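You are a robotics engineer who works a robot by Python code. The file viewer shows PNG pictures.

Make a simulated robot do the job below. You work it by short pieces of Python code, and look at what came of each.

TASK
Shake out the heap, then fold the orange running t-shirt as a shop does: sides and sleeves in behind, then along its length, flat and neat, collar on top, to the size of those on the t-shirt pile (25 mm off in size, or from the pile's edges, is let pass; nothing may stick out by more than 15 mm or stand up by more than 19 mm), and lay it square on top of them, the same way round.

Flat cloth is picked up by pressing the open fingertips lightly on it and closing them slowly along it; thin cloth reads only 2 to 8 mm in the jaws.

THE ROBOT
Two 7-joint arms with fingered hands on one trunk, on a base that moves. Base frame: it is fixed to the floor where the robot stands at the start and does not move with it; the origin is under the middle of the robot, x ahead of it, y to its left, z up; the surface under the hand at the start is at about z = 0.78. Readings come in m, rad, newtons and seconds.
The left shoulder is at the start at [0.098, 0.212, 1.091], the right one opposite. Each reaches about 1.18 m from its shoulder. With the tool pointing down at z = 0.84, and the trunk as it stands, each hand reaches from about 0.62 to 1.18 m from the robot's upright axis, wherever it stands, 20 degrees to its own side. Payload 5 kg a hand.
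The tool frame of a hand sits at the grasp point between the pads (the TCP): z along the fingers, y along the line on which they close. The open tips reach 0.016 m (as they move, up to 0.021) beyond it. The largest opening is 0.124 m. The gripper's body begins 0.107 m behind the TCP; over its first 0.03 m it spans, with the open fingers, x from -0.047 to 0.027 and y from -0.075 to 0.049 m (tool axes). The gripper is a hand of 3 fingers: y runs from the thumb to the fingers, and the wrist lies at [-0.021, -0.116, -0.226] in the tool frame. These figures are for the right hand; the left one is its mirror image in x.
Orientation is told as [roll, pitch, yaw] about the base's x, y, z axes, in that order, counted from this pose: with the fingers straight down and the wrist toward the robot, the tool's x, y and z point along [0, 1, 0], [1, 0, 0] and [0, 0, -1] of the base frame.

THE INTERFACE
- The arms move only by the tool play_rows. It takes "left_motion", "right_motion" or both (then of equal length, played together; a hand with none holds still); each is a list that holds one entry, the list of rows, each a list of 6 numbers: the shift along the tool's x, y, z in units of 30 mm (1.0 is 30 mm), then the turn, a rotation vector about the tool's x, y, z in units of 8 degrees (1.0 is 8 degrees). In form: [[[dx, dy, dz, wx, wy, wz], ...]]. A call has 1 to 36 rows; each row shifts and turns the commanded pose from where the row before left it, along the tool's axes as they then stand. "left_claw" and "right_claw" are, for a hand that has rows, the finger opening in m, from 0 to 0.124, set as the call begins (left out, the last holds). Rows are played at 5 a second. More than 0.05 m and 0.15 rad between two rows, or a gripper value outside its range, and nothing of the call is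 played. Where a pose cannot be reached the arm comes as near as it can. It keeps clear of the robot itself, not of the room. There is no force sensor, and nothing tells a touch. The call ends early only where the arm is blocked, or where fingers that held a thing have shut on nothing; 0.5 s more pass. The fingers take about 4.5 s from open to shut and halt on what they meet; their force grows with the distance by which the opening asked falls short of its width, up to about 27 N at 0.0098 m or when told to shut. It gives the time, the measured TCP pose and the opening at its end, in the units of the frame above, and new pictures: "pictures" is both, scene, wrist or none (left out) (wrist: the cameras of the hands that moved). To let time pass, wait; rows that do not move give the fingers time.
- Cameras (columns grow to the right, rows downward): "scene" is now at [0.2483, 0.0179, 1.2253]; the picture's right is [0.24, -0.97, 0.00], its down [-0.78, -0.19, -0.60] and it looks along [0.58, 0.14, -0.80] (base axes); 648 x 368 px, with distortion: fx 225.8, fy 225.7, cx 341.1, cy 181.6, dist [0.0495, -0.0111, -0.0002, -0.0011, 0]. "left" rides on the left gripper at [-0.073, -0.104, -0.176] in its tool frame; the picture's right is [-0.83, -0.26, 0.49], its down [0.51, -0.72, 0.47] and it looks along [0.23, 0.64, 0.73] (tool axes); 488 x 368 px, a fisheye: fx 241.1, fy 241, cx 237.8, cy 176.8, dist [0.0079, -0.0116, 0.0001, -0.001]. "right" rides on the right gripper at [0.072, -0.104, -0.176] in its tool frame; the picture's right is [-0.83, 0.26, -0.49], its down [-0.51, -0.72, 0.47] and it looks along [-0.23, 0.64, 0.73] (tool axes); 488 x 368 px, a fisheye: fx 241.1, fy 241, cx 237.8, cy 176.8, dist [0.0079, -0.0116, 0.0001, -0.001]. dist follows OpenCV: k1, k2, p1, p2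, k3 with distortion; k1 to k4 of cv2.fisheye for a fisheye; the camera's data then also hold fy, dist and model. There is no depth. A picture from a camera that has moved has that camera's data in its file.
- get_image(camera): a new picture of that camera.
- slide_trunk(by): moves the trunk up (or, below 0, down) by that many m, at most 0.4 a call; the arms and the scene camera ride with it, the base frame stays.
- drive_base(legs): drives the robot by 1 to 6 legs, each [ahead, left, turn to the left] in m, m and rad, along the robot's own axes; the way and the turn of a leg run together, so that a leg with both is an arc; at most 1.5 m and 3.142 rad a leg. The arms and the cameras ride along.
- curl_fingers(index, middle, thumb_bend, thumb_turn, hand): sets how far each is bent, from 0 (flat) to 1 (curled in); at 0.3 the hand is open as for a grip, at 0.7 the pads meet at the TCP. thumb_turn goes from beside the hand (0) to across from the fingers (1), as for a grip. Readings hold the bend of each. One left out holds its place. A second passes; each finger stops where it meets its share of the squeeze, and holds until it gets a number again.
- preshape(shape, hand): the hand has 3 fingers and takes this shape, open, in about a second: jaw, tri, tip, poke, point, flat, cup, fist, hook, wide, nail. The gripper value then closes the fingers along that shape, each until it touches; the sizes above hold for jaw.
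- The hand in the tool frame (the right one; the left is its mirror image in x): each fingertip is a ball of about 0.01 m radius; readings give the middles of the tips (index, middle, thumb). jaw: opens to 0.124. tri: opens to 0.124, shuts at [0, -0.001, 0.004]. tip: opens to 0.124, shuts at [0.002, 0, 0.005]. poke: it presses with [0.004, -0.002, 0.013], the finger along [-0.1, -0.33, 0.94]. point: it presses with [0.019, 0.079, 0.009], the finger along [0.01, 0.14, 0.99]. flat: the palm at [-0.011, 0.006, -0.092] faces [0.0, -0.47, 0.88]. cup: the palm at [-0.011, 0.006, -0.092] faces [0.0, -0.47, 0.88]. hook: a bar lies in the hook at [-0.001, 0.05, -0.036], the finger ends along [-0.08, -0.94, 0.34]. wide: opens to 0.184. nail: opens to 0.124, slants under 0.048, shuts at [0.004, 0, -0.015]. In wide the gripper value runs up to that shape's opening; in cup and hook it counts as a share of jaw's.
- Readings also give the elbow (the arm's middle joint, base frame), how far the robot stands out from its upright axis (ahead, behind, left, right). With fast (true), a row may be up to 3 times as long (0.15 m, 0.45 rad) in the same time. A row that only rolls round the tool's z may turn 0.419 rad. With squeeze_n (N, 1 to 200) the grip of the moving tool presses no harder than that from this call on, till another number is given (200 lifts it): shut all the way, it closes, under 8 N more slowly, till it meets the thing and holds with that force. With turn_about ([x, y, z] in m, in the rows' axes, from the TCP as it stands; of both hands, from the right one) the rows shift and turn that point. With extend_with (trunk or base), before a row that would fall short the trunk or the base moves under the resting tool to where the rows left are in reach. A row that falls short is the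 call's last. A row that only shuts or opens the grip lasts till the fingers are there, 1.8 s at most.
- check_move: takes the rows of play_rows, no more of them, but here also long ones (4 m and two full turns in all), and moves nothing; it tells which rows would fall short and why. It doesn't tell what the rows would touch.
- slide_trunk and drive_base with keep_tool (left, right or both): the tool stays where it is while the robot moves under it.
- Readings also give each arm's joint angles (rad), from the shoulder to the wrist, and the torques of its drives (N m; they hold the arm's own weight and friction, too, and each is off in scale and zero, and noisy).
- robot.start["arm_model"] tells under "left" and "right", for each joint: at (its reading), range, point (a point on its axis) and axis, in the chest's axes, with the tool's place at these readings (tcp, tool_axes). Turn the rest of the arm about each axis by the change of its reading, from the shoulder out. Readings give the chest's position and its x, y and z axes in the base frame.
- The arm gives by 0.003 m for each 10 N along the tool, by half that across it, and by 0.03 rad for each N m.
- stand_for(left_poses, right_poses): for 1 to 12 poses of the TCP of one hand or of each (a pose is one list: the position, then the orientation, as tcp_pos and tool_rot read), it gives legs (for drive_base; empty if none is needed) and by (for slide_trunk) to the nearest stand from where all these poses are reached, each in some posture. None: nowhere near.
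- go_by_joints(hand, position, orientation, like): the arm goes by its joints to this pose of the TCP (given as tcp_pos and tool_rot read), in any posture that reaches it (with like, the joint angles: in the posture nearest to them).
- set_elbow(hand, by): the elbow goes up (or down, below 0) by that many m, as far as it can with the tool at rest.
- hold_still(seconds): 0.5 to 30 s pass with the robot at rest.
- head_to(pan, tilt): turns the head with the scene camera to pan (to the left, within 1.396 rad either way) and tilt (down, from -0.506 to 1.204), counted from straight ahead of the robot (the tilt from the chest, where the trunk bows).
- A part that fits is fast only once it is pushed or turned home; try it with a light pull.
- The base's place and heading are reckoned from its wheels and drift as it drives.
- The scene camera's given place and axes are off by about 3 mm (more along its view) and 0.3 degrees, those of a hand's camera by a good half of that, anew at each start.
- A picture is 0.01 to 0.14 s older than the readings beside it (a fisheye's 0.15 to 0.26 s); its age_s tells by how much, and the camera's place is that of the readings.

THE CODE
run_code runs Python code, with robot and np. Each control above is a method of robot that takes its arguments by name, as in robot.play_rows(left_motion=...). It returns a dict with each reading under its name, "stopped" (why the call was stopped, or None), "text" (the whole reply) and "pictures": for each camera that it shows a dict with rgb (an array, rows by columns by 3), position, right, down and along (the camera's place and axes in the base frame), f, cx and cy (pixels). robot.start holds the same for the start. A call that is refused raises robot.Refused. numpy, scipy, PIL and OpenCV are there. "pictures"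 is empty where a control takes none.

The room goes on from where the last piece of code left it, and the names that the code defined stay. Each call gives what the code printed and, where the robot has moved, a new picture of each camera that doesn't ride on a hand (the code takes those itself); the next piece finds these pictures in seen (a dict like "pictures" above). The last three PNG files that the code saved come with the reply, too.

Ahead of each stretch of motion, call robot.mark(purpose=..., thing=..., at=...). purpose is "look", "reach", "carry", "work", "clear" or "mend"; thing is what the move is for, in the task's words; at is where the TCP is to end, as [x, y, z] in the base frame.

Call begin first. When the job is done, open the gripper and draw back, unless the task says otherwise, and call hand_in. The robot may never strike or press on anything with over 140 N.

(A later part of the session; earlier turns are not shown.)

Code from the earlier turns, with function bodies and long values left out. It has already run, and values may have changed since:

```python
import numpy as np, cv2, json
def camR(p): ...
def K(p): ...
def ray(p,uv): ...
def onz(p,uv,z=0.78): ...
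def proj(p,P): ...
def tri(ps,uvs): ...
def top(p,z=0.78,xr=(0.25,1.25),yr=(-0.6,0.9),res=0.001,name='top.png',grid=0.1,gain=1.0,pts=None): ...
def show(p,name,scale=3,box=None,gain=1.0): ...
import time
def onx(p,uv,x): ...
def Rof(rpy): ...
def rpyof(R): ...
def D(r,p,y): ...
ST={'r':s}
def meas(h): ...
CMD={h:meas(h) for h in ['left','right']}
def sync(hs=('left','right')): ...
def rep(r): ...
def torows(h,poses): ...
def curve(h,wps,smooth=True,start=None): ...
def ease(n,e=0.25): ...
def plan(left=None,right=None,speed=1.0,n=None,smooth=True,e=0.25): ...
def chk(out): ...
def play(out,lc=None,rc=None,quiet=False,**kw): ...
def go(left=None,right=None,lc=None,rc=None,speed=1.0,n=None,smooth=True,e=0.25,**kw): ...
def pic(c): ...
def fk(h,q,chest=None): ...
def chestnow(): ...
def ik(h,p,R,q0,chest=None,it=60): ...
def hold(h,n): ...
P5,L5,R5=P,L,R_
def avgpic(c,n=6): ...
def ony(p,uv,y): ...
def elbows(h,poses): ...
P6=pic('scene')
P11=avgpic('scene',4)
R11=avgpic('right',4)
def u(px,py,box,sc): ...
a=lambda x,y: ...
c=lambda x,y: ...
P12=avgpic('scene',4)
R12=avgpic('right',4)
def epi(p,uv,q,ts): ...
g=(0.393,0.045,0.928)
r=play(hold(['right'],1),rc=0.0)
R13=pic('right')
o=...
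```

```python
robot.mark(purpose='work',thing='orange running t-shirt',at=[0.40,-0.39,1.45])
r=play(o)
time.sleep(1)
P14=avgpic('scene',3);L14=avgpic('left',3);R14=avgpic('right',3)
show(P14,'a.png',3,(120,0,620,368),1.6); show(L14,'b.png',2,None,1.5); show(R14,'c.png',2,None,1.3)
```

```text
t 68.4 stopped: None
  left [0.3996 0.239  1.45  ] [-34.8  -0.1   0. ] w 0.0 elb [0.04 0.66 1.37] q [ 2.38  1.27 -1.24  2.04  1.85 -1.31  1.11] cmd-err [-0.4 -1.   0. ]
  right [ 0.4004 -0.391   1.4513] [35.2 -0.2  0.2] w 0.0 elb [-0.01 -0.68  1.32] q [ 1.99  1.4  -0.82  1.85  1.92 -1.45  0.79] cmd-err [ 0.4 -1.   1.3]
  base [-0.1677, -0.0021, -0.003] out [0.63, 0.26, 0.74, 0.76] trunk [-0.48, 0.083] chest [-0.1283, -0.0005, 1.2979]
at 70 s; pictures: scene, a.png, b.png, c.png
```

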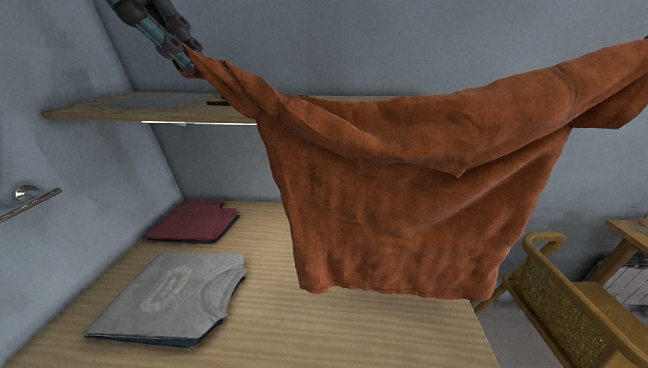

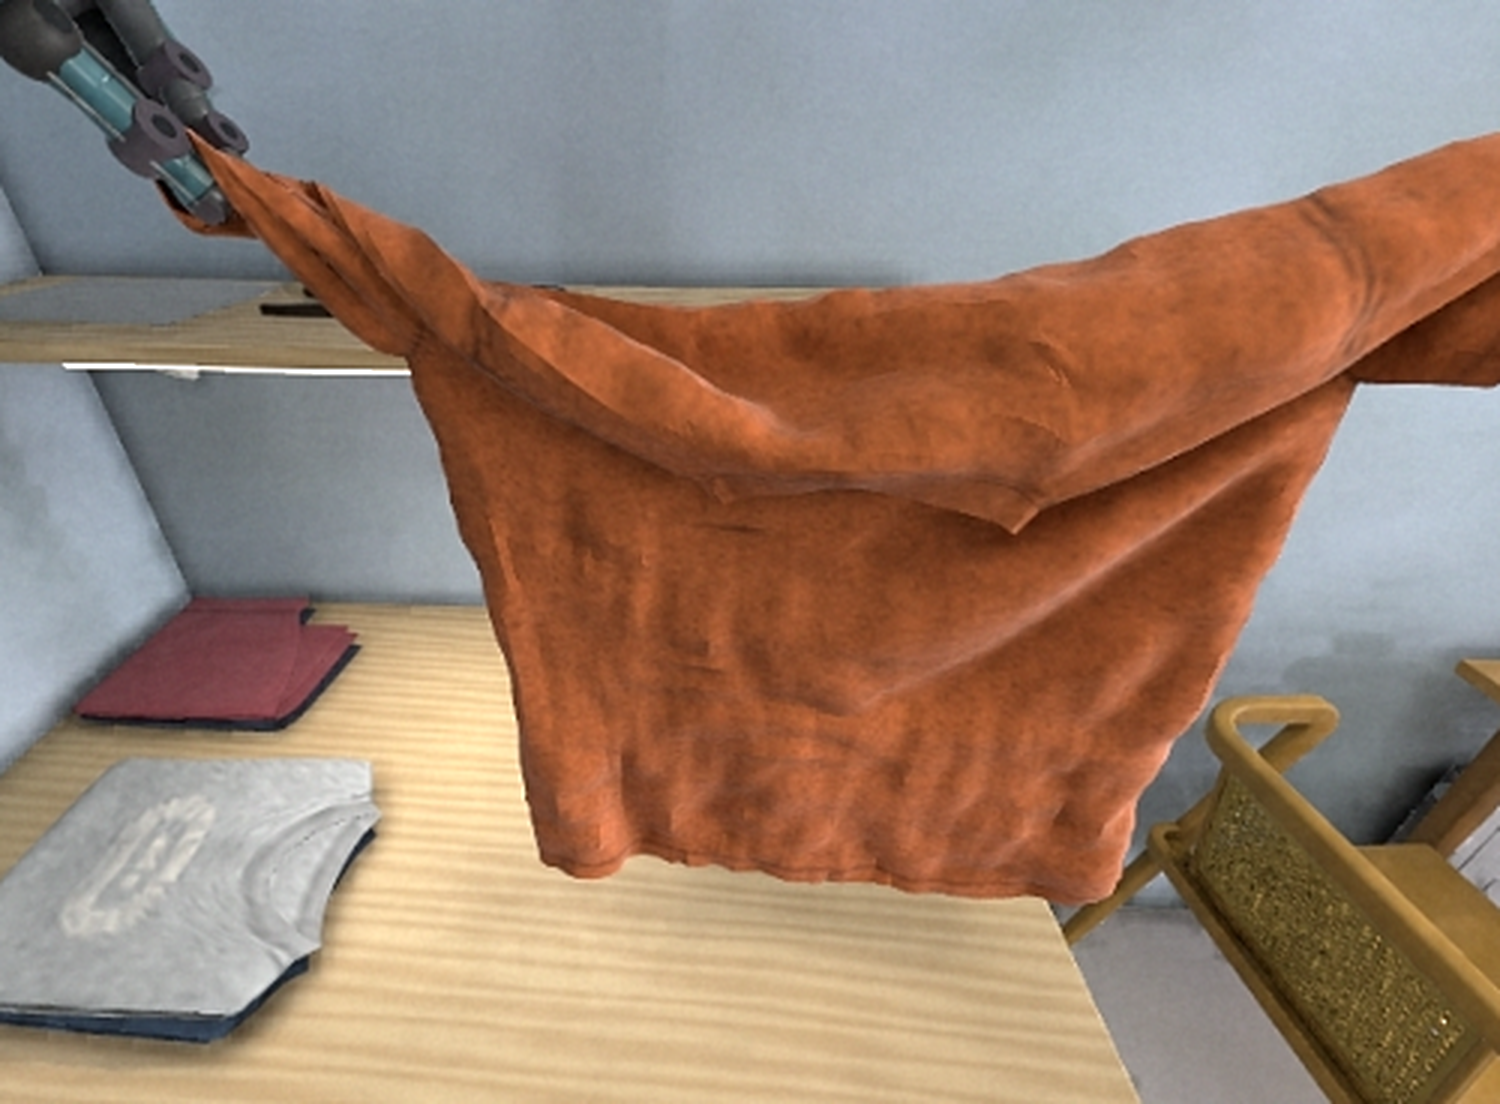

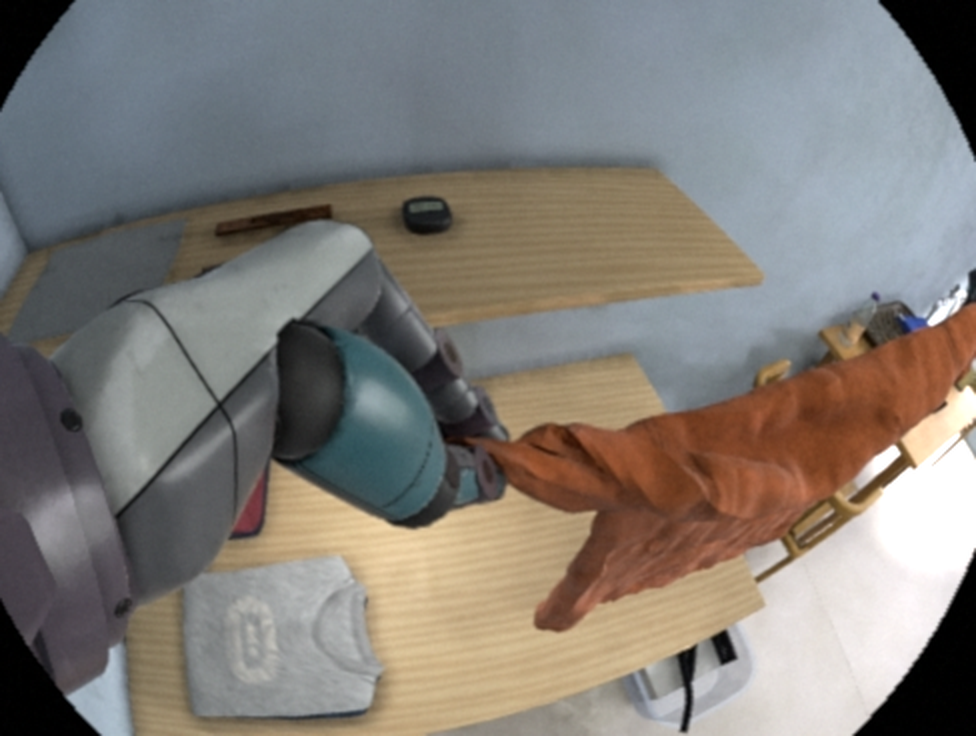

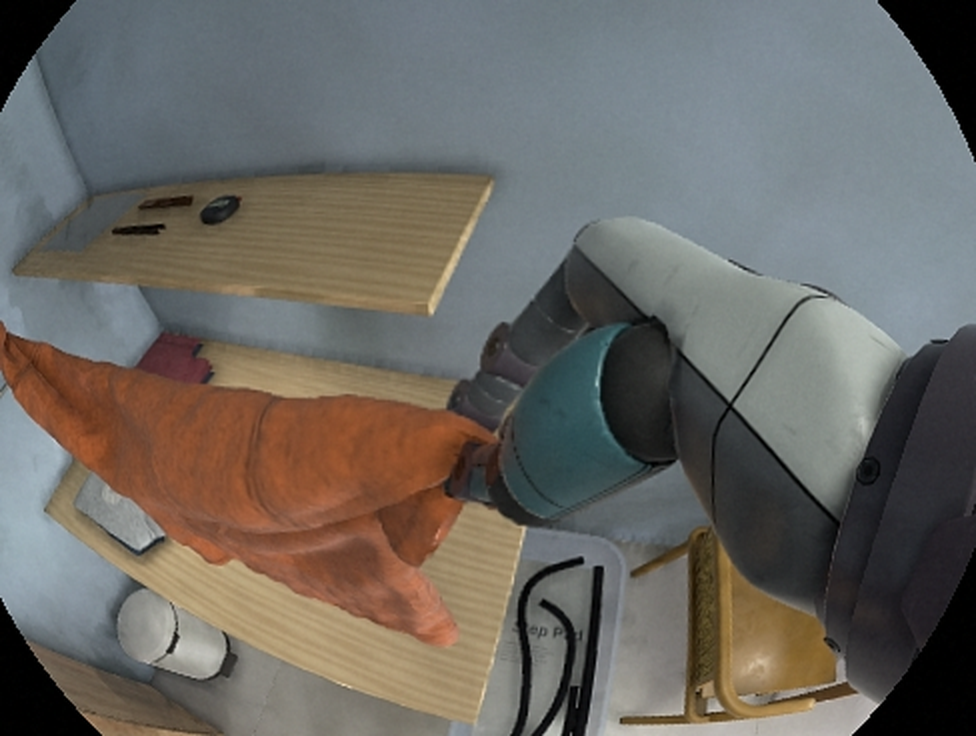

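```python
P14=avgpic('scene',8)
show(P14,'a.png',7,(300,80,520,220),2.1); show(L14,'b.png',6,(250,170,488,330),1.5); show(R14,'c.png',6,(0,150,250,335),1.5)
a=lambda x,y:u(x,y,(120,0),3)
print('hem L',tri([P14,L14],[a(560,872),(545/2,628/2)]))
print('hem R',tri([P14,R14],[a(1100,900),(450/2,642/2)]))
print('pit R',onx(P14,[a(1357,382)],0.41),'pit L',onx(P14,[a(408,360)],0.41))
print('neck',onx(P14,[a(725,500),a(1015,532)],0.36))
print('pile',[tri([P14,L14],[p,q]) for p,q in [(a(125,758),(183/2,577/2)),(a(368,762),(342/2,557/2)),(a(222,1017),(368/2,710/2))]])
```

```text
hem L (array([0.377 , 0.1072, 0.9402]), [0.0006238362354788153, 0.0006238362354786709])
hem R (array([ 0.3755, -0.3225,  0.9479]), [0.001945039126277004, 0.0019450391262770515])
pit R [[ 0.41   -0.3395  1.3534]] pit L [[0.41   0.1668 1.3599]]
neck [[ 0.36   -0.0127  1.3025]
 [ 0.36   -0.1676  1.2871]]
pile [(array([0.5992, 0.7004, 0.7964]), [0.0013407907519170721, 0.0013407907519169299]), (array([0.5922, 0.386 , 0.8154]), [0.00530774186120725, 0.005307741861207335]), (array([0.319 , 0.3908, 0.8174]), [0.0046586277666799715, 0.004658627766679973])]
at 70 s; pictures: a.png, b.png, c.png
```

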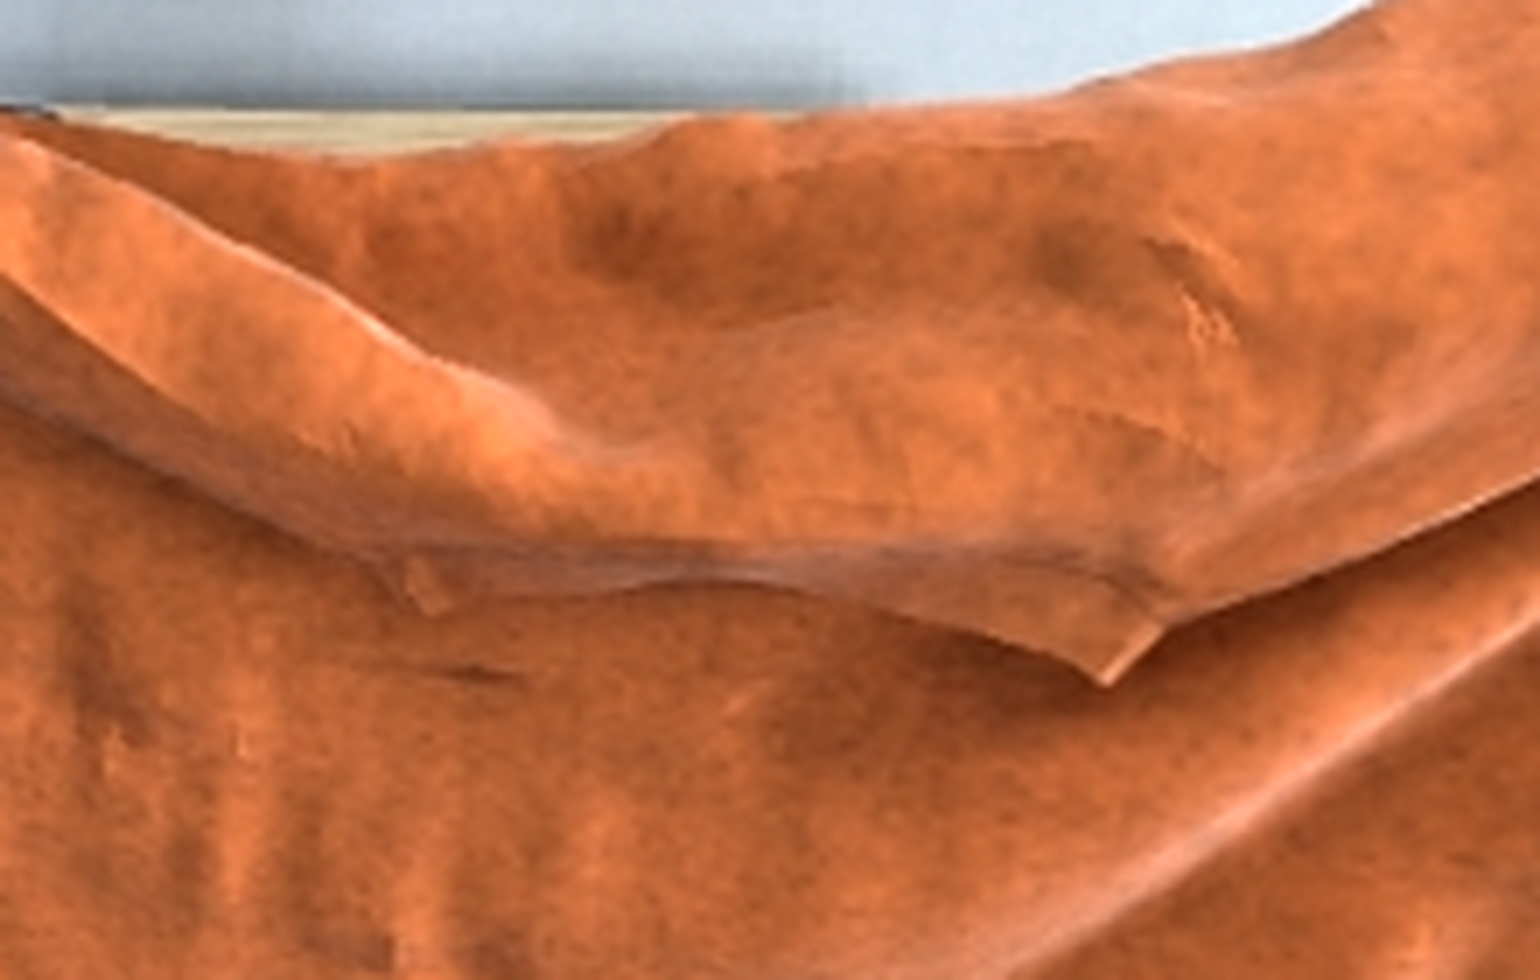

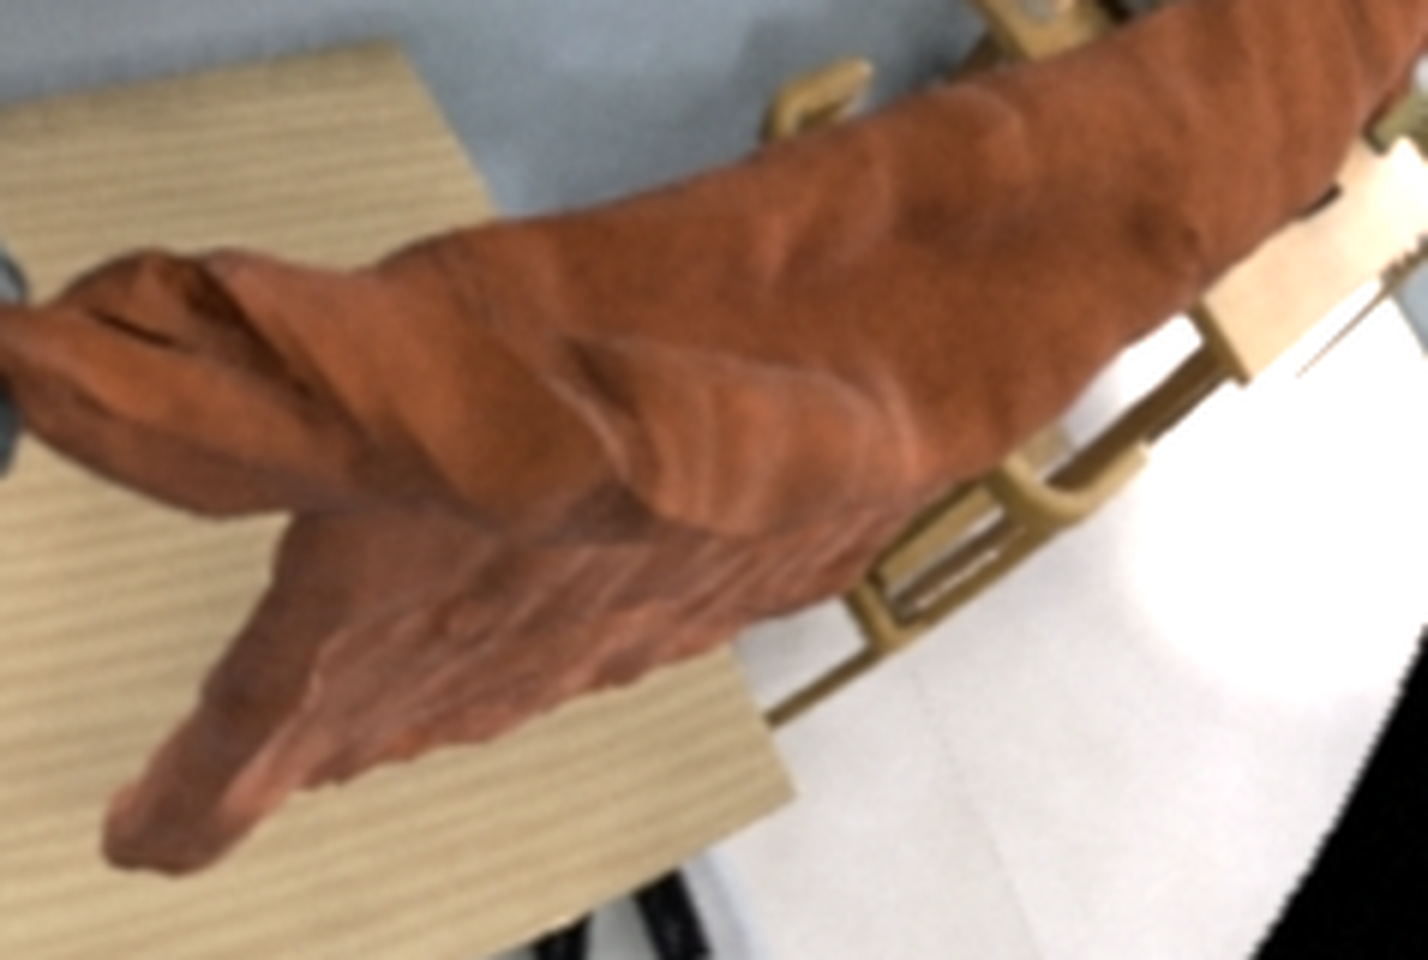

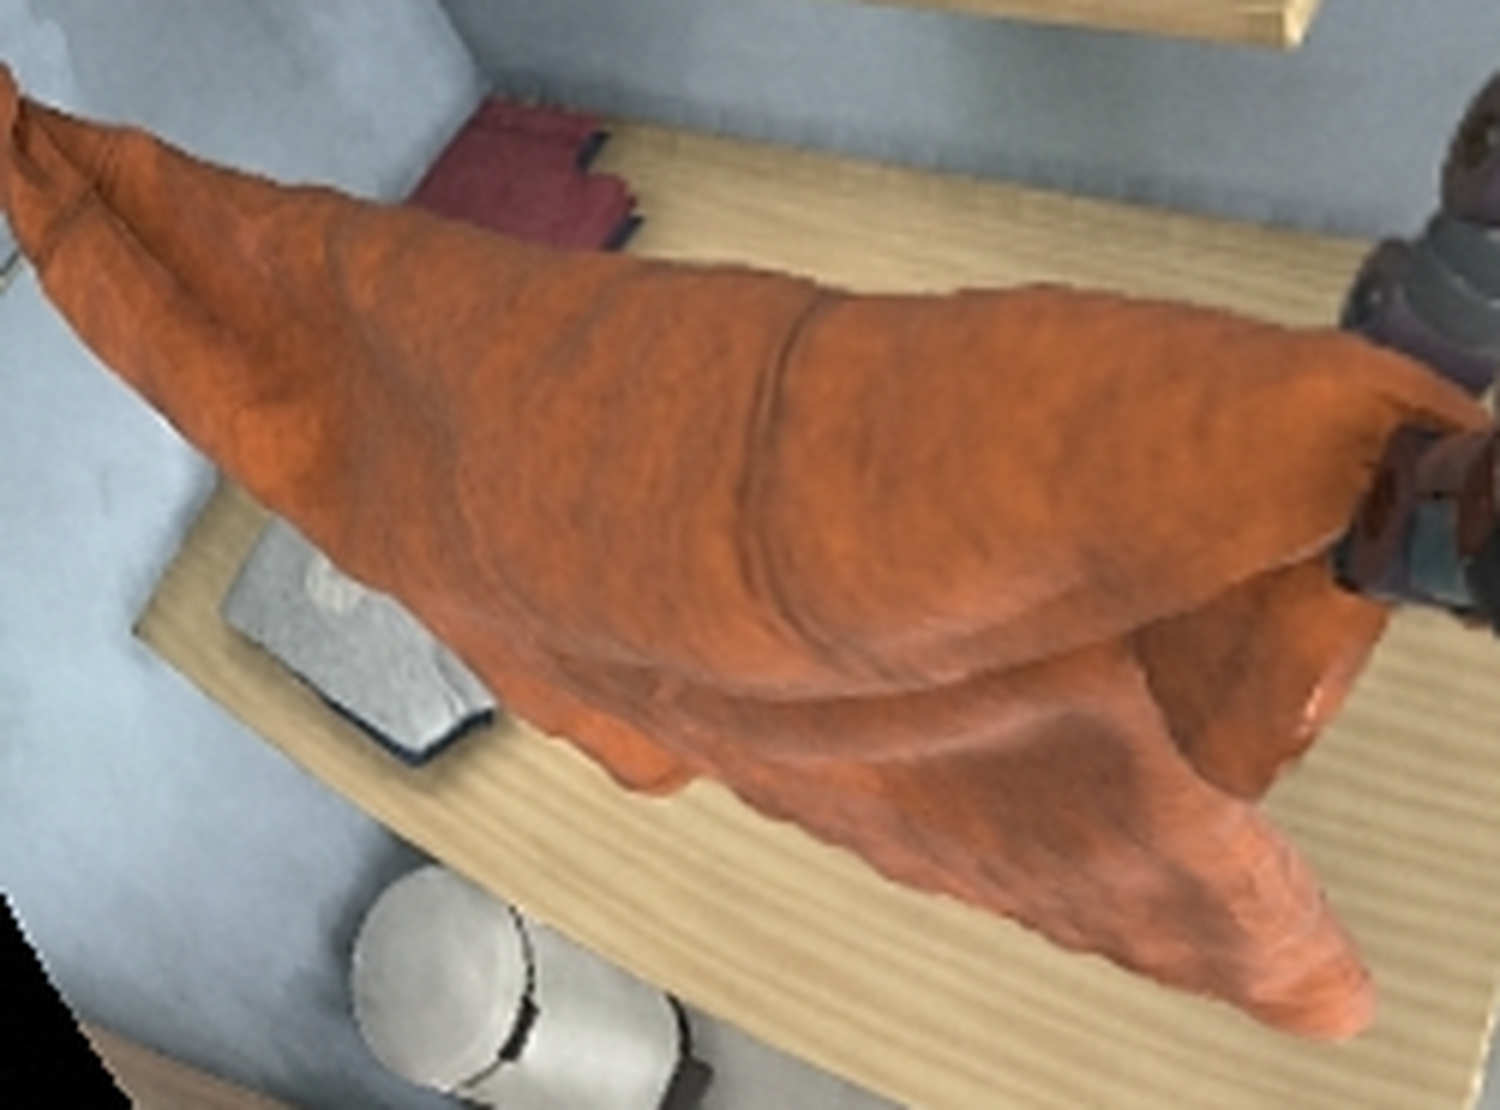

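```python
def arms(o,every=3):
    qs={h:np.array(ST['r'][h+'_joint angles']) for h in ['left','right']}
    n=len(next(iter(o.values())))
    for i in range(n):
        line='%2d'%i; seg={}
        for h in ['left','right']:
            p,R=o[h][i] if h in o else CMD[h]
            qs[h],e=ik(h,np.array(p),R,qs[h]); pts=fk(h,qs[h])[2]
            line+=' | %s tcp%s wr%s el%s e%.3f'%(h[0],np.round(p,2),pts[5].round(2),pts[3].round(2),e)
            ch=[pts[1],pts[3],pts[5],np.array(p)]
            seg[h]=np.concatenate([np.linspace(ch[k],ch[k+1],8) for k in range(3)])[4:]
        d=np.linalg.norm(seg['left'][:,None]-seg['right'][None],axis=2).min()
        if i%every==0 or i==n-1: print(line,'gap %.2f'%d)
oA=plan(left=[((0.23,0.33,1.37),D(-35,0,0)),((0.23,0.30,1.25),D(-35,0,0)),((0.24,0.14,1.00),D(-35,0,0)),((0.25,-0.10,0.96),D(-40,0,0))],
        right=[((0.57,-0.15,1.37),D(20,0,25)),((0.56,-0.20,1.20),D(10,-10,25)),((0.60,-0.30,0.98),D(5,-20,25)),((0.82,-0.28,0.96),D(0,-30,20))],speed=0.8)
chk(oA); arms(oA)
print([round(float(np.linalg.norm(x[0]-y[0])),2) for x,y in zip(oA['left'],oA['right'])])
```

```text
CHECK 35 rows: left hand would fall short: row 14, 15, 16, 17, 18, 19, 20, 21, 22, 23, 24, 25, 26, 27, 28, 29, 30, 31, 32, 33, 34, 35 (row 14: joint 4 at its end (1 is at the shoulder); short by 0.011 m and 0.0 rad; the last pose is in reach with the trunk moved by 0.05 m; with extend_with the robot looks for a place from which the rows are in reach)
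left fingertips at the last pose, as now bent (base frame): [[0.253, -0.11, 0.961], [0.251, -0.092, 0.947], [0.237, -0.103, 0.956]]
right fingertips at the last pose, as now bent (base frame): [[0.824, -0.266, 0.959], [0.831, -0.293, 0.958], [0.815, -0.282, 0.953]]
 0 | l tcp[0.39 0.25 1.45] wr[0.27 0.39 1.62] el[0.03 0.66 1.37] e0.000 | r tcp[ 0.41 -0.38  1.45] wr[ 0.3  -0.52  1.62] el[ 0.01 -0.68  1.32] e0.000 gap 0.62
 3 | l tcp[0.33 0.28 1.44] wr[0.21 0.43 1.61] el[-0.03  0.68  1.34] e0.000 | r tcp[ 0.45 -0.31  1.45] wr[ 0.35 -0.46  1.62] el[ 0.09 -0.65  1.33] e0.000 gap 0.60
 6 | l tcp[0.26 0.32 1.41] wr[0.14 0.47 1.58] el[-0.12  0.69  1.3 ] e0.000 | r tcp[ 0.52 -0.22  1.43] wr[ 0.43 -0.37  1.62] el[ 0.17 -0.6   1.33] e0.000 gap 0.60
 9 | l tcp[0.23 0.33 1.36] wr[0.11 0.48 1.53] el[-0.18  0.69  1.27] e0.000 | r tcp[ 0.56 -0.16  1.4 ] wr[ 0.49 -0.3   1.59] el[ 0.23 -0.55  1.33] e0.000 gap 0.59
12 | l tcp[0.23 0.31 1.27] wr[0.11 0.45 1.44] el[-0.22  0.68  1.26] e0.000 | r tcp[ 0.57 -0.15  1.35] wr[ 0.5  -0.29  1.55] el[ 0.23 -0.55  1.31] e0.000 gap 0.58
15 | l tcp[0.23 0.28 1.19] wr[0.14 0.45 1.36] el[-0.22  0.68  1.26] e0.030 | r tcp[ 0.56 -0.18  1.25] wr[ 0.46 -0.31  1.45] el[ 0.18 -0.59  1.27] e0.000 gap 0.57
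18 | l tcp[0.23 0.23 1.1 ] wr[0.17 0.42 1.26] el[-0.18  0.69  1.27] e0.054 | r tcp[ 0.56 -0.22  1.15] wr[ 0.44 -0.34  1.34] el[ 0.13 -0.63  1.23] e0.000 gap 0.56
21 | l tcp[0.24 0.18 1.03] wr[0.19 0.37 1.18] el[-0.1   0.69  1.27] e0.063 | r tcp[ 0.57 -0.27  1.05] wr[ 0.44 -0.39  1.23] el[ 0.08 -0.64  1.21] e0.000 gap 0.56
24 | l tcp[0.24 0.12 0.99] wr[0.2  0.3  1.13] el[0.01 0.68 1.27] e0.066 | r tcp[ 0.6  -0.3   0.98] wr[ 0.45 -0.42  1.15] el[ 0.07 -0.64  1.19] e0.000 gap 0.55
27 | l tcp[0.24 0.04 0.97] wr[0.2  0.21 1.11] el[0.12 0.63 1.23] e0.061 | r tcp[ 0.66 -0.3   0.97] wr[ 0.49 -0.41  1.13] el[ 0.1  -0.62  1.16] e0.000 gap 0.51
30 | l tcp[ 0.25 -0.04  0.96] wr[0.18 0.11 1.1 ] el[0.21 0.55 1.17] e0.043 | r tcp[ 0.75 -0.29  0.96] wr[ 0.56 -0.39  1.11] el[ 0.16 -0.58  1.14] e0.000 gap 0.47
33 | l tcp[ 0.25 -0.09  0.96] wr[0.16 0.06 1.11] el[0.25 0.5  1.14] e0.024 | r tcp[ 0.81 -0.28  0.96] wr[ 0.62 -0.38  1.1 ] el[ 0.21 -0.54  1.13] e0.000 gap 0.43
34 | l tcp[ 0.25 -0.1   0.96] wr[0.15 0.06 1.11] el[0.25 0.49 1.14] e0.020 | r tcp[ 0.82 -0.28  0.96] wr[ 0.63 -0.37  1.1 ] el[ 0.21 -0.53  1.13] e0.000 gap 0.42
[0.62, 0.62, 0.61, 0.6, 0.6, 0.6, 0.6, 0.6, 0.6, 0.59, 0.59, 0.58, 0.58, 0.57, 0.57, 0.57, 0.57, 0.56, 0.56, 0.56, 0.56, 0.56, 0.56, 0.56, 0.55, 0.54, 0.53, 0.53, 0.54, 0.55, 0.56, 0.57, 0.58, 0.59, 0.6]
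at 70 s; pictures: scene
```

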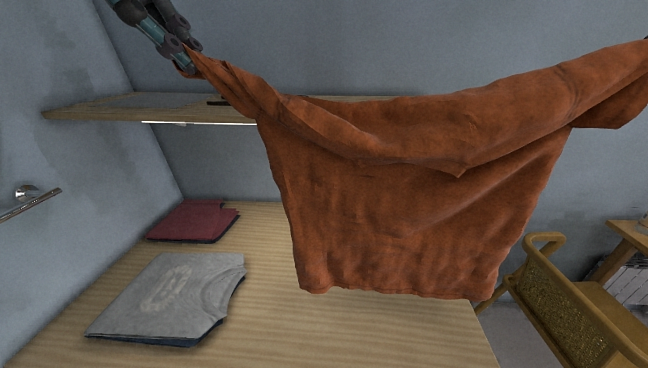

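```python
print('rail far end',tri([P6,R5],[(59,171),(200/2,476/2)]),'mount',tri([P6,R5],[(22,174),(179/2,477/2)]))
oA=plan(left=[((0.25,0.32,1.37),D(-35,0,-10)),((0.25,0.29,1.25),D(-40,0,-25)),((0.26,0.14,1.00),D(-40,0,-40)),((0.26,-0.10,0.96),D(-40,0,-30))],
        right=[((0.57,-0.18,1.37),D(20,0,25)),((0.56,-0.22,1.20),D(10,-10,25)),((0.62,-0.31,0.98),D(5,-20,25)),((0.83,-0.28,0.96),D(0,-30,20))],speed=0.8)
chk(oA); arms(oA)
print([round(float(np.linalg.norm(x[0]-y[0])),2) for x,y in zip(oA['left'],oA['right'])])
```

```text
rail far end (array([0.5185, 0.7729, 1.127 ]), [0.0021137644267546305, 0.0021137644267551284]) mount (array([0.5086, 0.8644, 1.1206]), [0.0018824291698447994, 0.0018824291698447612])
CHECK 33 rows: every row is in reach
left fingertips at the last pose, as now bent (base frame): [[0.258, -0.111, 0.961], [0.265, -0.094, 0.947], [0.248, -0.096, 0.956]]
right fingertips at the last pose, as now bent (base frame): [[0.834, -0.267, 0.959], [0.841, -0.294, 0.958], [0.824, -0.283, 0.953]]
 0 | l tcp[0.39 0.25 1.45] wr[0.27 0.4  1.62] el[0.03 0.66 1.37] e0.000 | r tcp[ 0.41 -0.38  1.45] wr[ 0.3  -0.52  1.62] el[ 0.01 -0.68  1.32] e0.000 gap 0.62
 3 | l tcp[0.33 0.28 1.44] wr[0.22 0.43 1.61] el[-0.03  0.68  1.34] e0.000 | r tcp[ 0.46 -0.31  1.44] wr[ 0.36 -0.46  1.62] el[ 0.09 -0.65  1.32] e0.000 gap 0.61
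 6 | l tcp[0.26 0.31 1.4 ] wr[0.17 0.48 1.57] el[-0.11  0.69  1.3 ] e0.000 | r tcp[ 0.53 -0.23  1.42] wr[ 0.44 -0.37  1.61] el[ 0.18 -0.59  1.33] e0.000 gap 0.61
 9 | l tcp[0.25 0.31 1.33] wr[0.18 0.49 1.5 ] el[-0.15  0.69  1.28] e0.000 | r tcp[ 0.57 -0.18  1.38] wr[ 0.5  -0.32  1.59] el[ 0.22 -0.55  1.33] e0.000 gap 0.59
12 | l tcp[0.25 0.29 1.24] wr[0.22 0.48 1.4 ] el[-0.16  0.69  1.28] e0.000 | r tcp[ 0.57 -0.19  1.32] wr[ 0.48 -0.32  1.52] el[ 0.2  -0.58  1.29] e0.000 gap 0.58
15 | l tcp[0.25 0.25 1.15] wr[0.23 0.45 1.31] el[-0.14  0.69  1.28] e0.000 | r tcp[ 0.56 -0.22  1.21] wr[ 0.45 -0.34  1.41] el[ 0.14 -0.62  1.25] e0.000 gap 0.56
18 | l tcp[0.26 0.2  1.06] wr[0.25 0.4  1.22] el[-0.08  0.69  1.28] e0.000 | r tcp[ 0.57 -0.26  1.11] wr[ 0.44 -0.37  1.29] el[ 0.1  -0.64  1.22] e0.000 gap 0.56
21 | l tcp[0.26 0.15 1.  ] wr[0.27 0.34 1.16] el[0.   0.68 1.27] e0.000 | r tcp[ 0.6  -0.3   1.01] wr[ 0.46 -0.42  1.18] el[ 0.08 -0.64  1.2 ] e0.000 gap 0.56
24 | l tcp[0.26 0.07 0.98] wr[0.26 0.27 1.14] el[0.08 0.65 1.27] e0.000 | r tcp[ 0.64 -0.31  0.97] wr[ 0.48 -0.42  1.14] el[ 0.09 -0.63  1.17] e0.000 gap 0.54
27 | l tcp[ 0.26 -0.01  0.96] wr[0.25 0.19 1.12] el[0.16 0.61 1.23] e0.000 | r tcp[ 0.73 -0.3   0.96] wr[ 0.55 -0.4   1.11] el[ 0.15 -0.59  1.14] e0.000 gap 0.50
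30 | l tcp[ 0.26 -0.08  0.96] wr[0.24 0.12 1.12] el[0.2  0.56 1.18] e0.000 | r tcp[ 0.8  -0.29  0.96] wr[ 0.61 -0.38  1.1 ] el[ 0.2  -0.54  1.13] e0.000 gap 0.44
32 | l tcp[ 0.26 -0.1   0.96] wr[0.24 0.1  1.12] el[0.22 0.54 1.16] e0.000 | r tcp[ 0.83 -0.28  0.96] wr[ 0.64 -0.37  1.1 ] el[ 0.22 -0.52  1.13] e0.000 gap 0.41
[0.62, 0.62, 0.61, 0.61, 0.6, 0.6, 0.61, 0.6, 0.6, 0.59, 0.59, 0.58, 0.58, 0.57, 0.57, 0.56, 0.56, 0.56, 0.56, 0.56, 0.56, 0.56, 0.56, 0.55, 0.54, 0.54, 0.54, 0.55, 0.56, 0.57, 0.58, 0.59, 0.6]
at 70 s; pictures: scene
```

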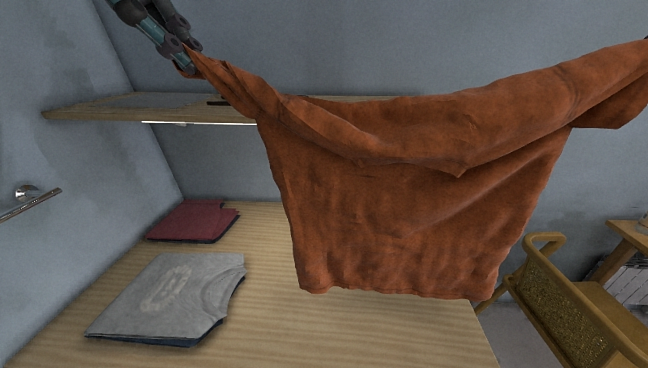

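```python
robot.mark(purpose='work',thing='orange running t-shirt',at=[0.83,-0.28,0.96])
r=play(oA)
r=robot.head_to(pan=0.0,tilt=0.85); ST['r']=r
P15=avgpic('scene',3);L15=avgpic('left',3);R15=avgpic('right',3)
show(P15,'a.png',4,(200,60,560,320),1.5); show(L15,'b.png',2.5,None,1.3); show(R15,'c.png',2.5,None,1.3)
```

```text
t 76.7 stopped: None
  left [ 0.2594 -0.1011  0.9602] [-40.2   0.  -30. ] w 0.0 elb [0.22 0.54 1.16] q [ 1.59  0.82 -1.66  2.39  0.67 -0.68  1.54] cmd-err [-0.6 -1.1  0.2]
  right [ 0.8302 -0.2795  0.9603] [  0.1 -30.1  20. ] w 0.0 elb [ 0.22 -0.52  1.13] q [ 1.46  0.76 -1.13  1.25  1.04 -0.37  0.18] cmd-err [0.2 0.5 0.3]
  base [-0.1676, -0.0021, -0.003] out [1.04, 0.26, 0.62, 0.61] trunk [-0.48, 0.083] chest [-0.128, -0.0007, 1.2981]
at 78 s; pictures: scene, a.png, b.png, c.png
```

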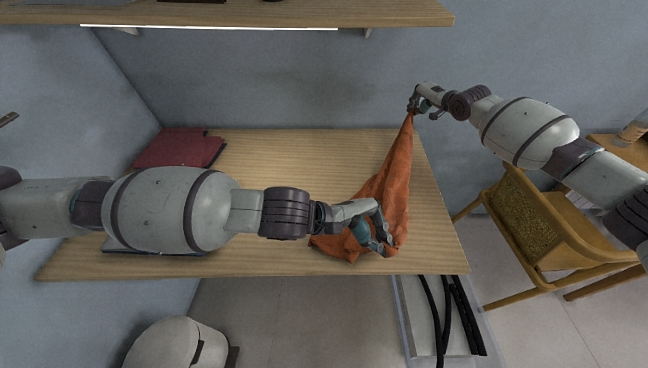

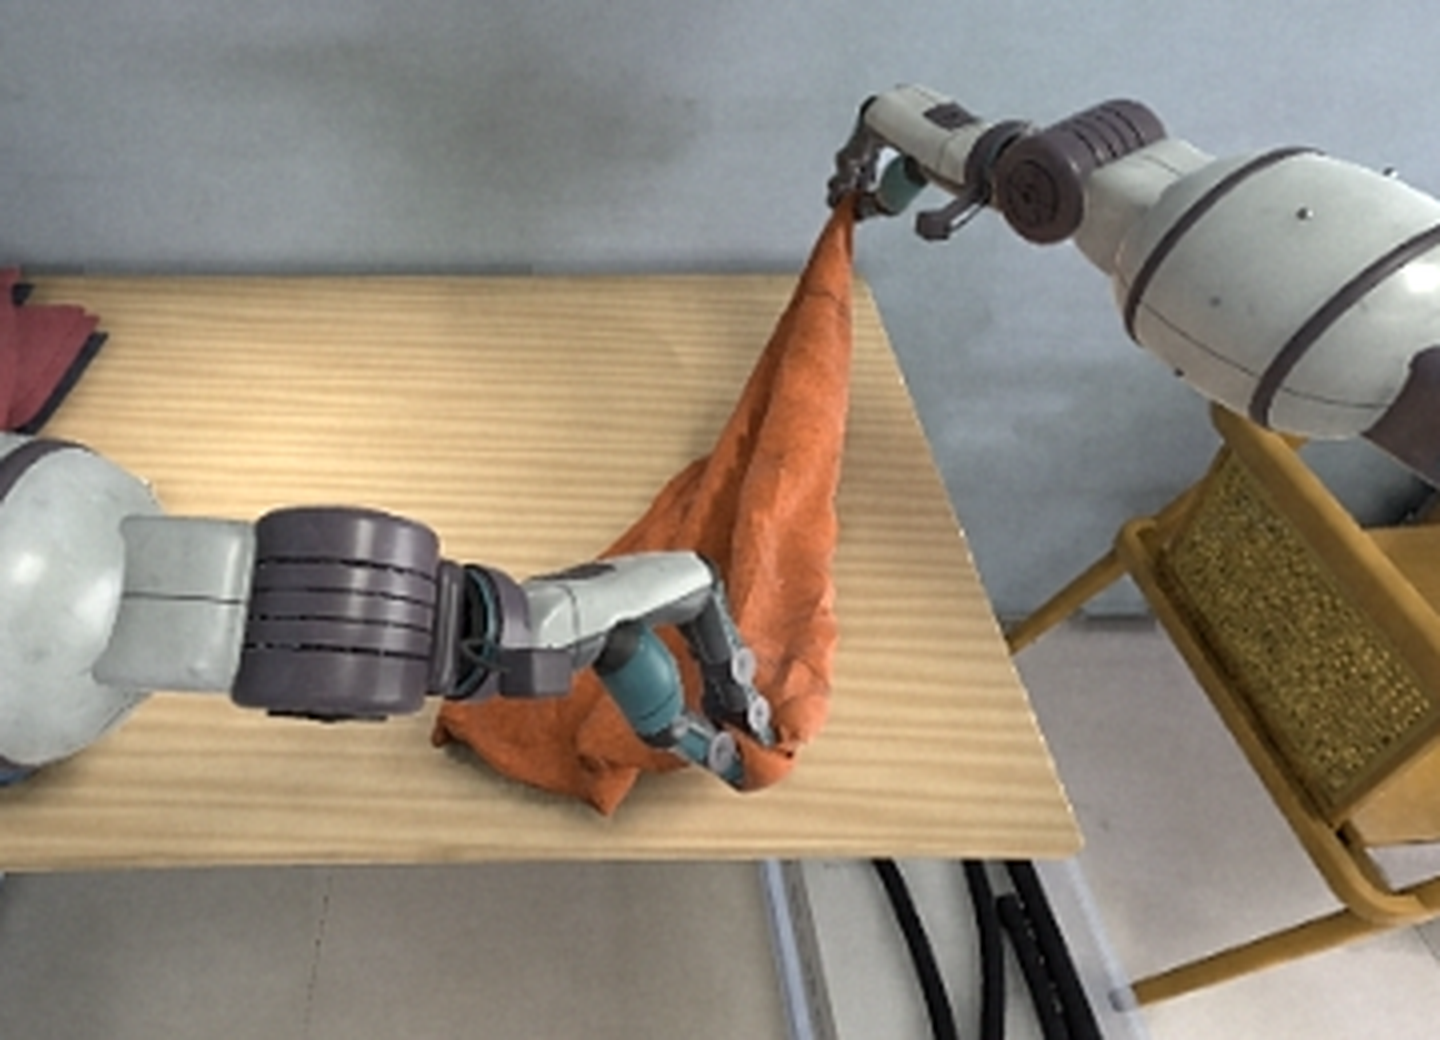

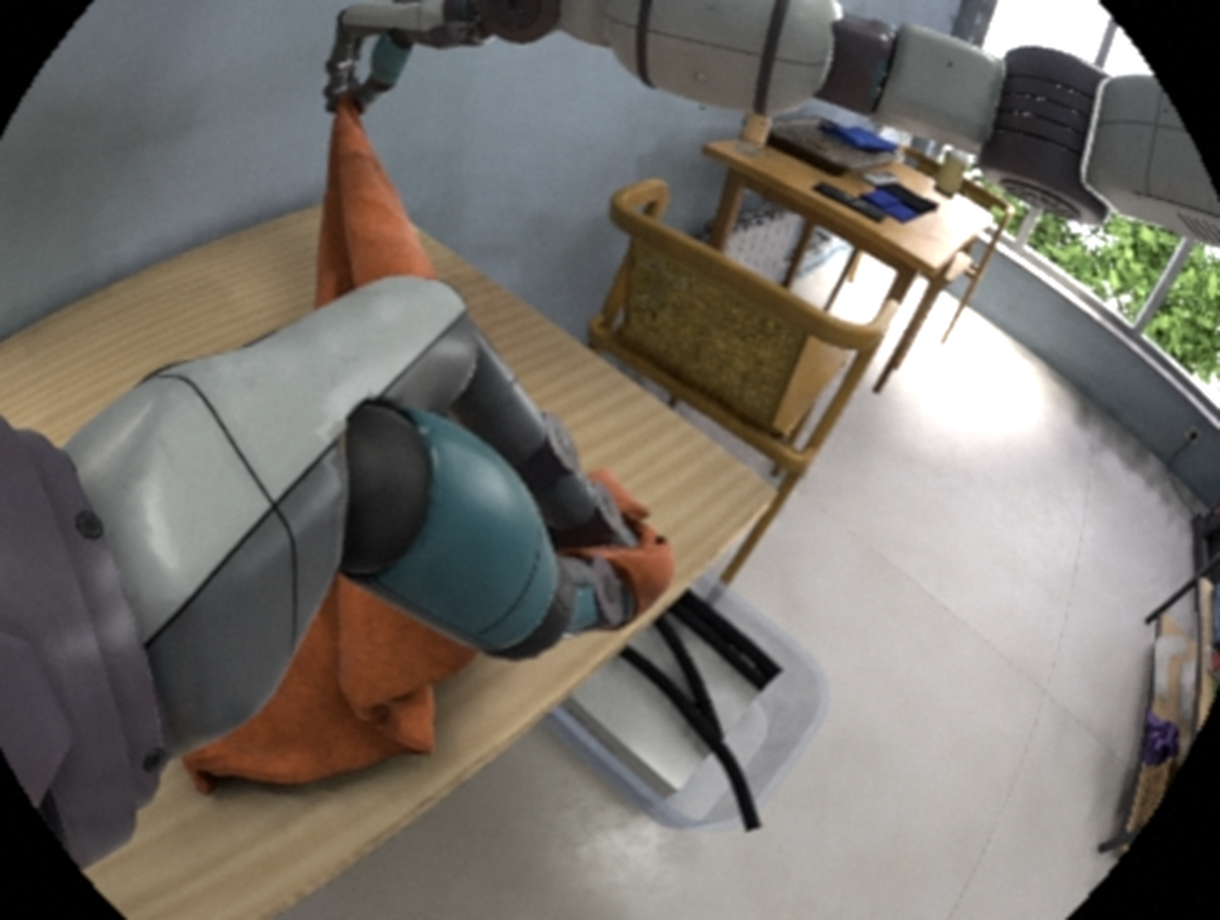

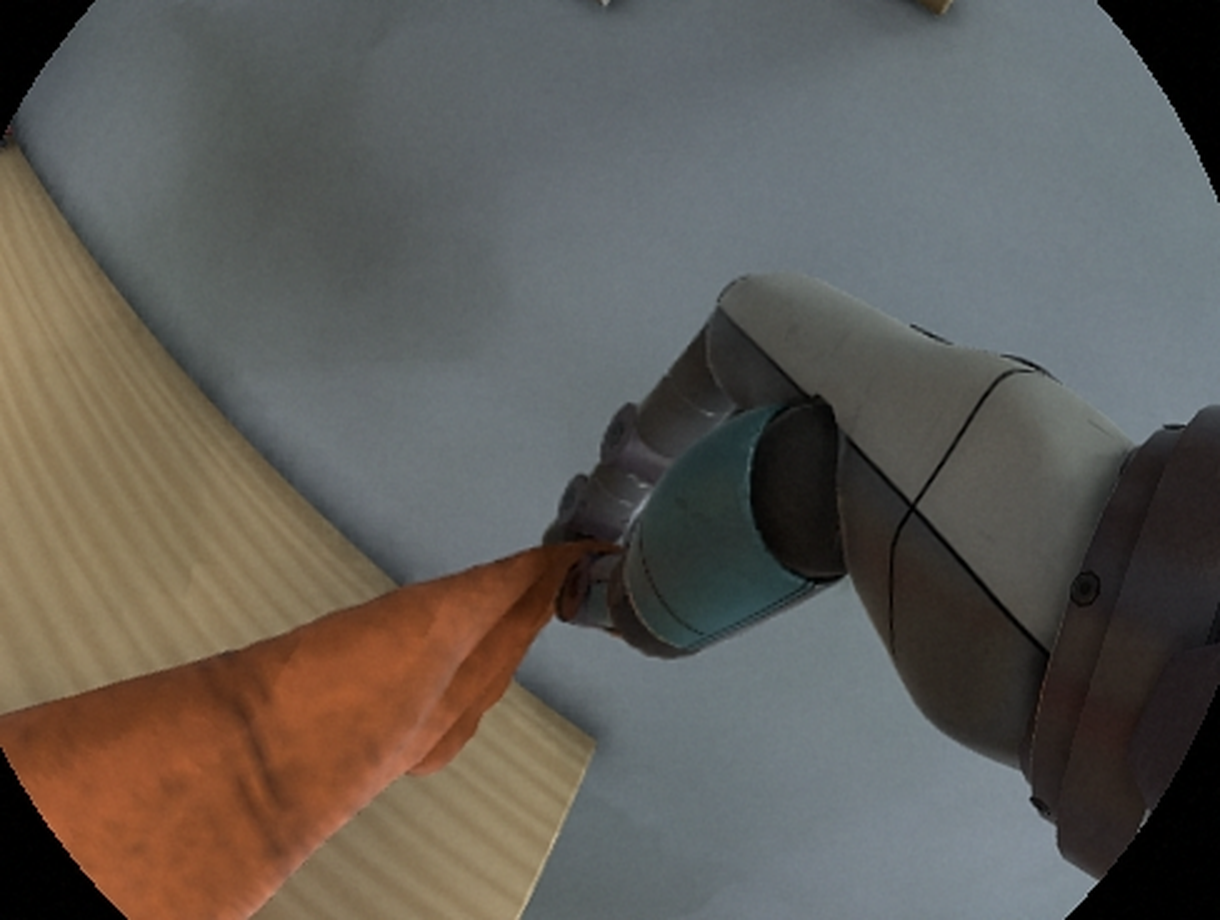

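```python
oB=plan(left=[((0.26,-0.10,0.90),D(-40,0,-30)),((0.27,0.0,0.86),D(-40,0,-35)),((0.29,0.11,0.83),D(-40,0,-40))],
        right=[((0.83,-0.28,0.89),D(0,-30,20)),((0.84,-0.18,0.85),D(0,-30,20)),((0.84,-0.07,0.83),D(0,-30,20))],speed=0.55)
chk(oB); arms(oB,5)
robot.mark(purpose='work',thing='orange running t-shirt',at=[0.84,-0.07,0.83])
r=play(oB)
P16=avgpic('scene',3);L16=avgpic('left',3);R16=avgpic('right',3)
top(P16,xr=(0.2,1.0),yr=(-0.45,0.45),res=0.0008,gain=1.4,name='a.png'); show(L16,'b.png',2,None,1.3); show(R16,'c.png',2,None,1.3)
```

```text
CHECK 16 rows: every row is in reach
left fingertips at the last pose, as now bent (base frame): [[0.287, 0.1, 0.831], [0.297, 0.115, 0.817], [0.279, 0.116, 0.826]]
right fingertips at the last pose, as now bent (base frame): [[0.844, -0.056, 0.829], [0.851, -0.083, 0.829], [0.834, -0.073, 0.823]]
 0 | l tcp[ 0.26 -0.1   0.95] wr[0.24 0.1  1.11] el[0.22 0.54 1.16] e0.000 | r tcp[ 0.83 -0.28  0.95] wr[ 0.64 -0.37  1.09] el[ 0.22 -0.52  1.12] e0.000 gap 0.41
 5 | l tcp[ 0.26 -0.08  0.88] wr[0.25 0.12 1.04] el[0.19 0.55 1.14] e0.000 | r tcp[ 0.83 -0.26  0.87] wr[ 0.64 -0.36  1.01] el[ 0.23 -0.49  1.09] e0.000 gap 0.42
10 | l tcp[0.28 0.04 0.85] wr[0.28 0.23 1.01] el[0.17 0.6  1.24] e0.000 | r tcp[ 0.84 -0.15  0.84] wr[ 0.65 -0.24  0.98] el[ 0.24 -0.41  1.03] e0.000 gap 0.43
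15 | l tcp[0.29 0.11 0.83] wr[0.3  0.31 0.99] el[0.18 0.59 1.31] e0.000 | r tcp[ 0.84 -0.07  0.83] wr[ 0.65 -0.16  0.97] el[ 0.25 -0.35  1.  ] e0.000 gap 0.43
t 81.6 stopped: None
  left [0.2895 0.1096 0.8305] [-40.    0.1 -40.1] w 0.0 elb [0.18 0.59 1.31] q [ 2.12  0.96 -2.56  2.1   0.34  0.15  1.66] cmd-err [-0.5 -0.4  0.5]
  right [ 0.8402 -0.0699  0.8325] [  0.1 -30.2  19.9] w 0.0 elb [ 0.25 -0.35  1.  ] q [ 1.24  0.36 -0.89  1.09  0.44 -0.41  0.41] cmd-err [0.2 0.1 2.5]
  base [-0.1676, -0.0021, -0.003] out [1.05, 0.26, 0.69, 0.45] trunk [-0.48, 0.083] chest [-0.1281, -0.0008, 1.2976]
at 82 s; pictures: scene, a.png, b.png, c.png
```

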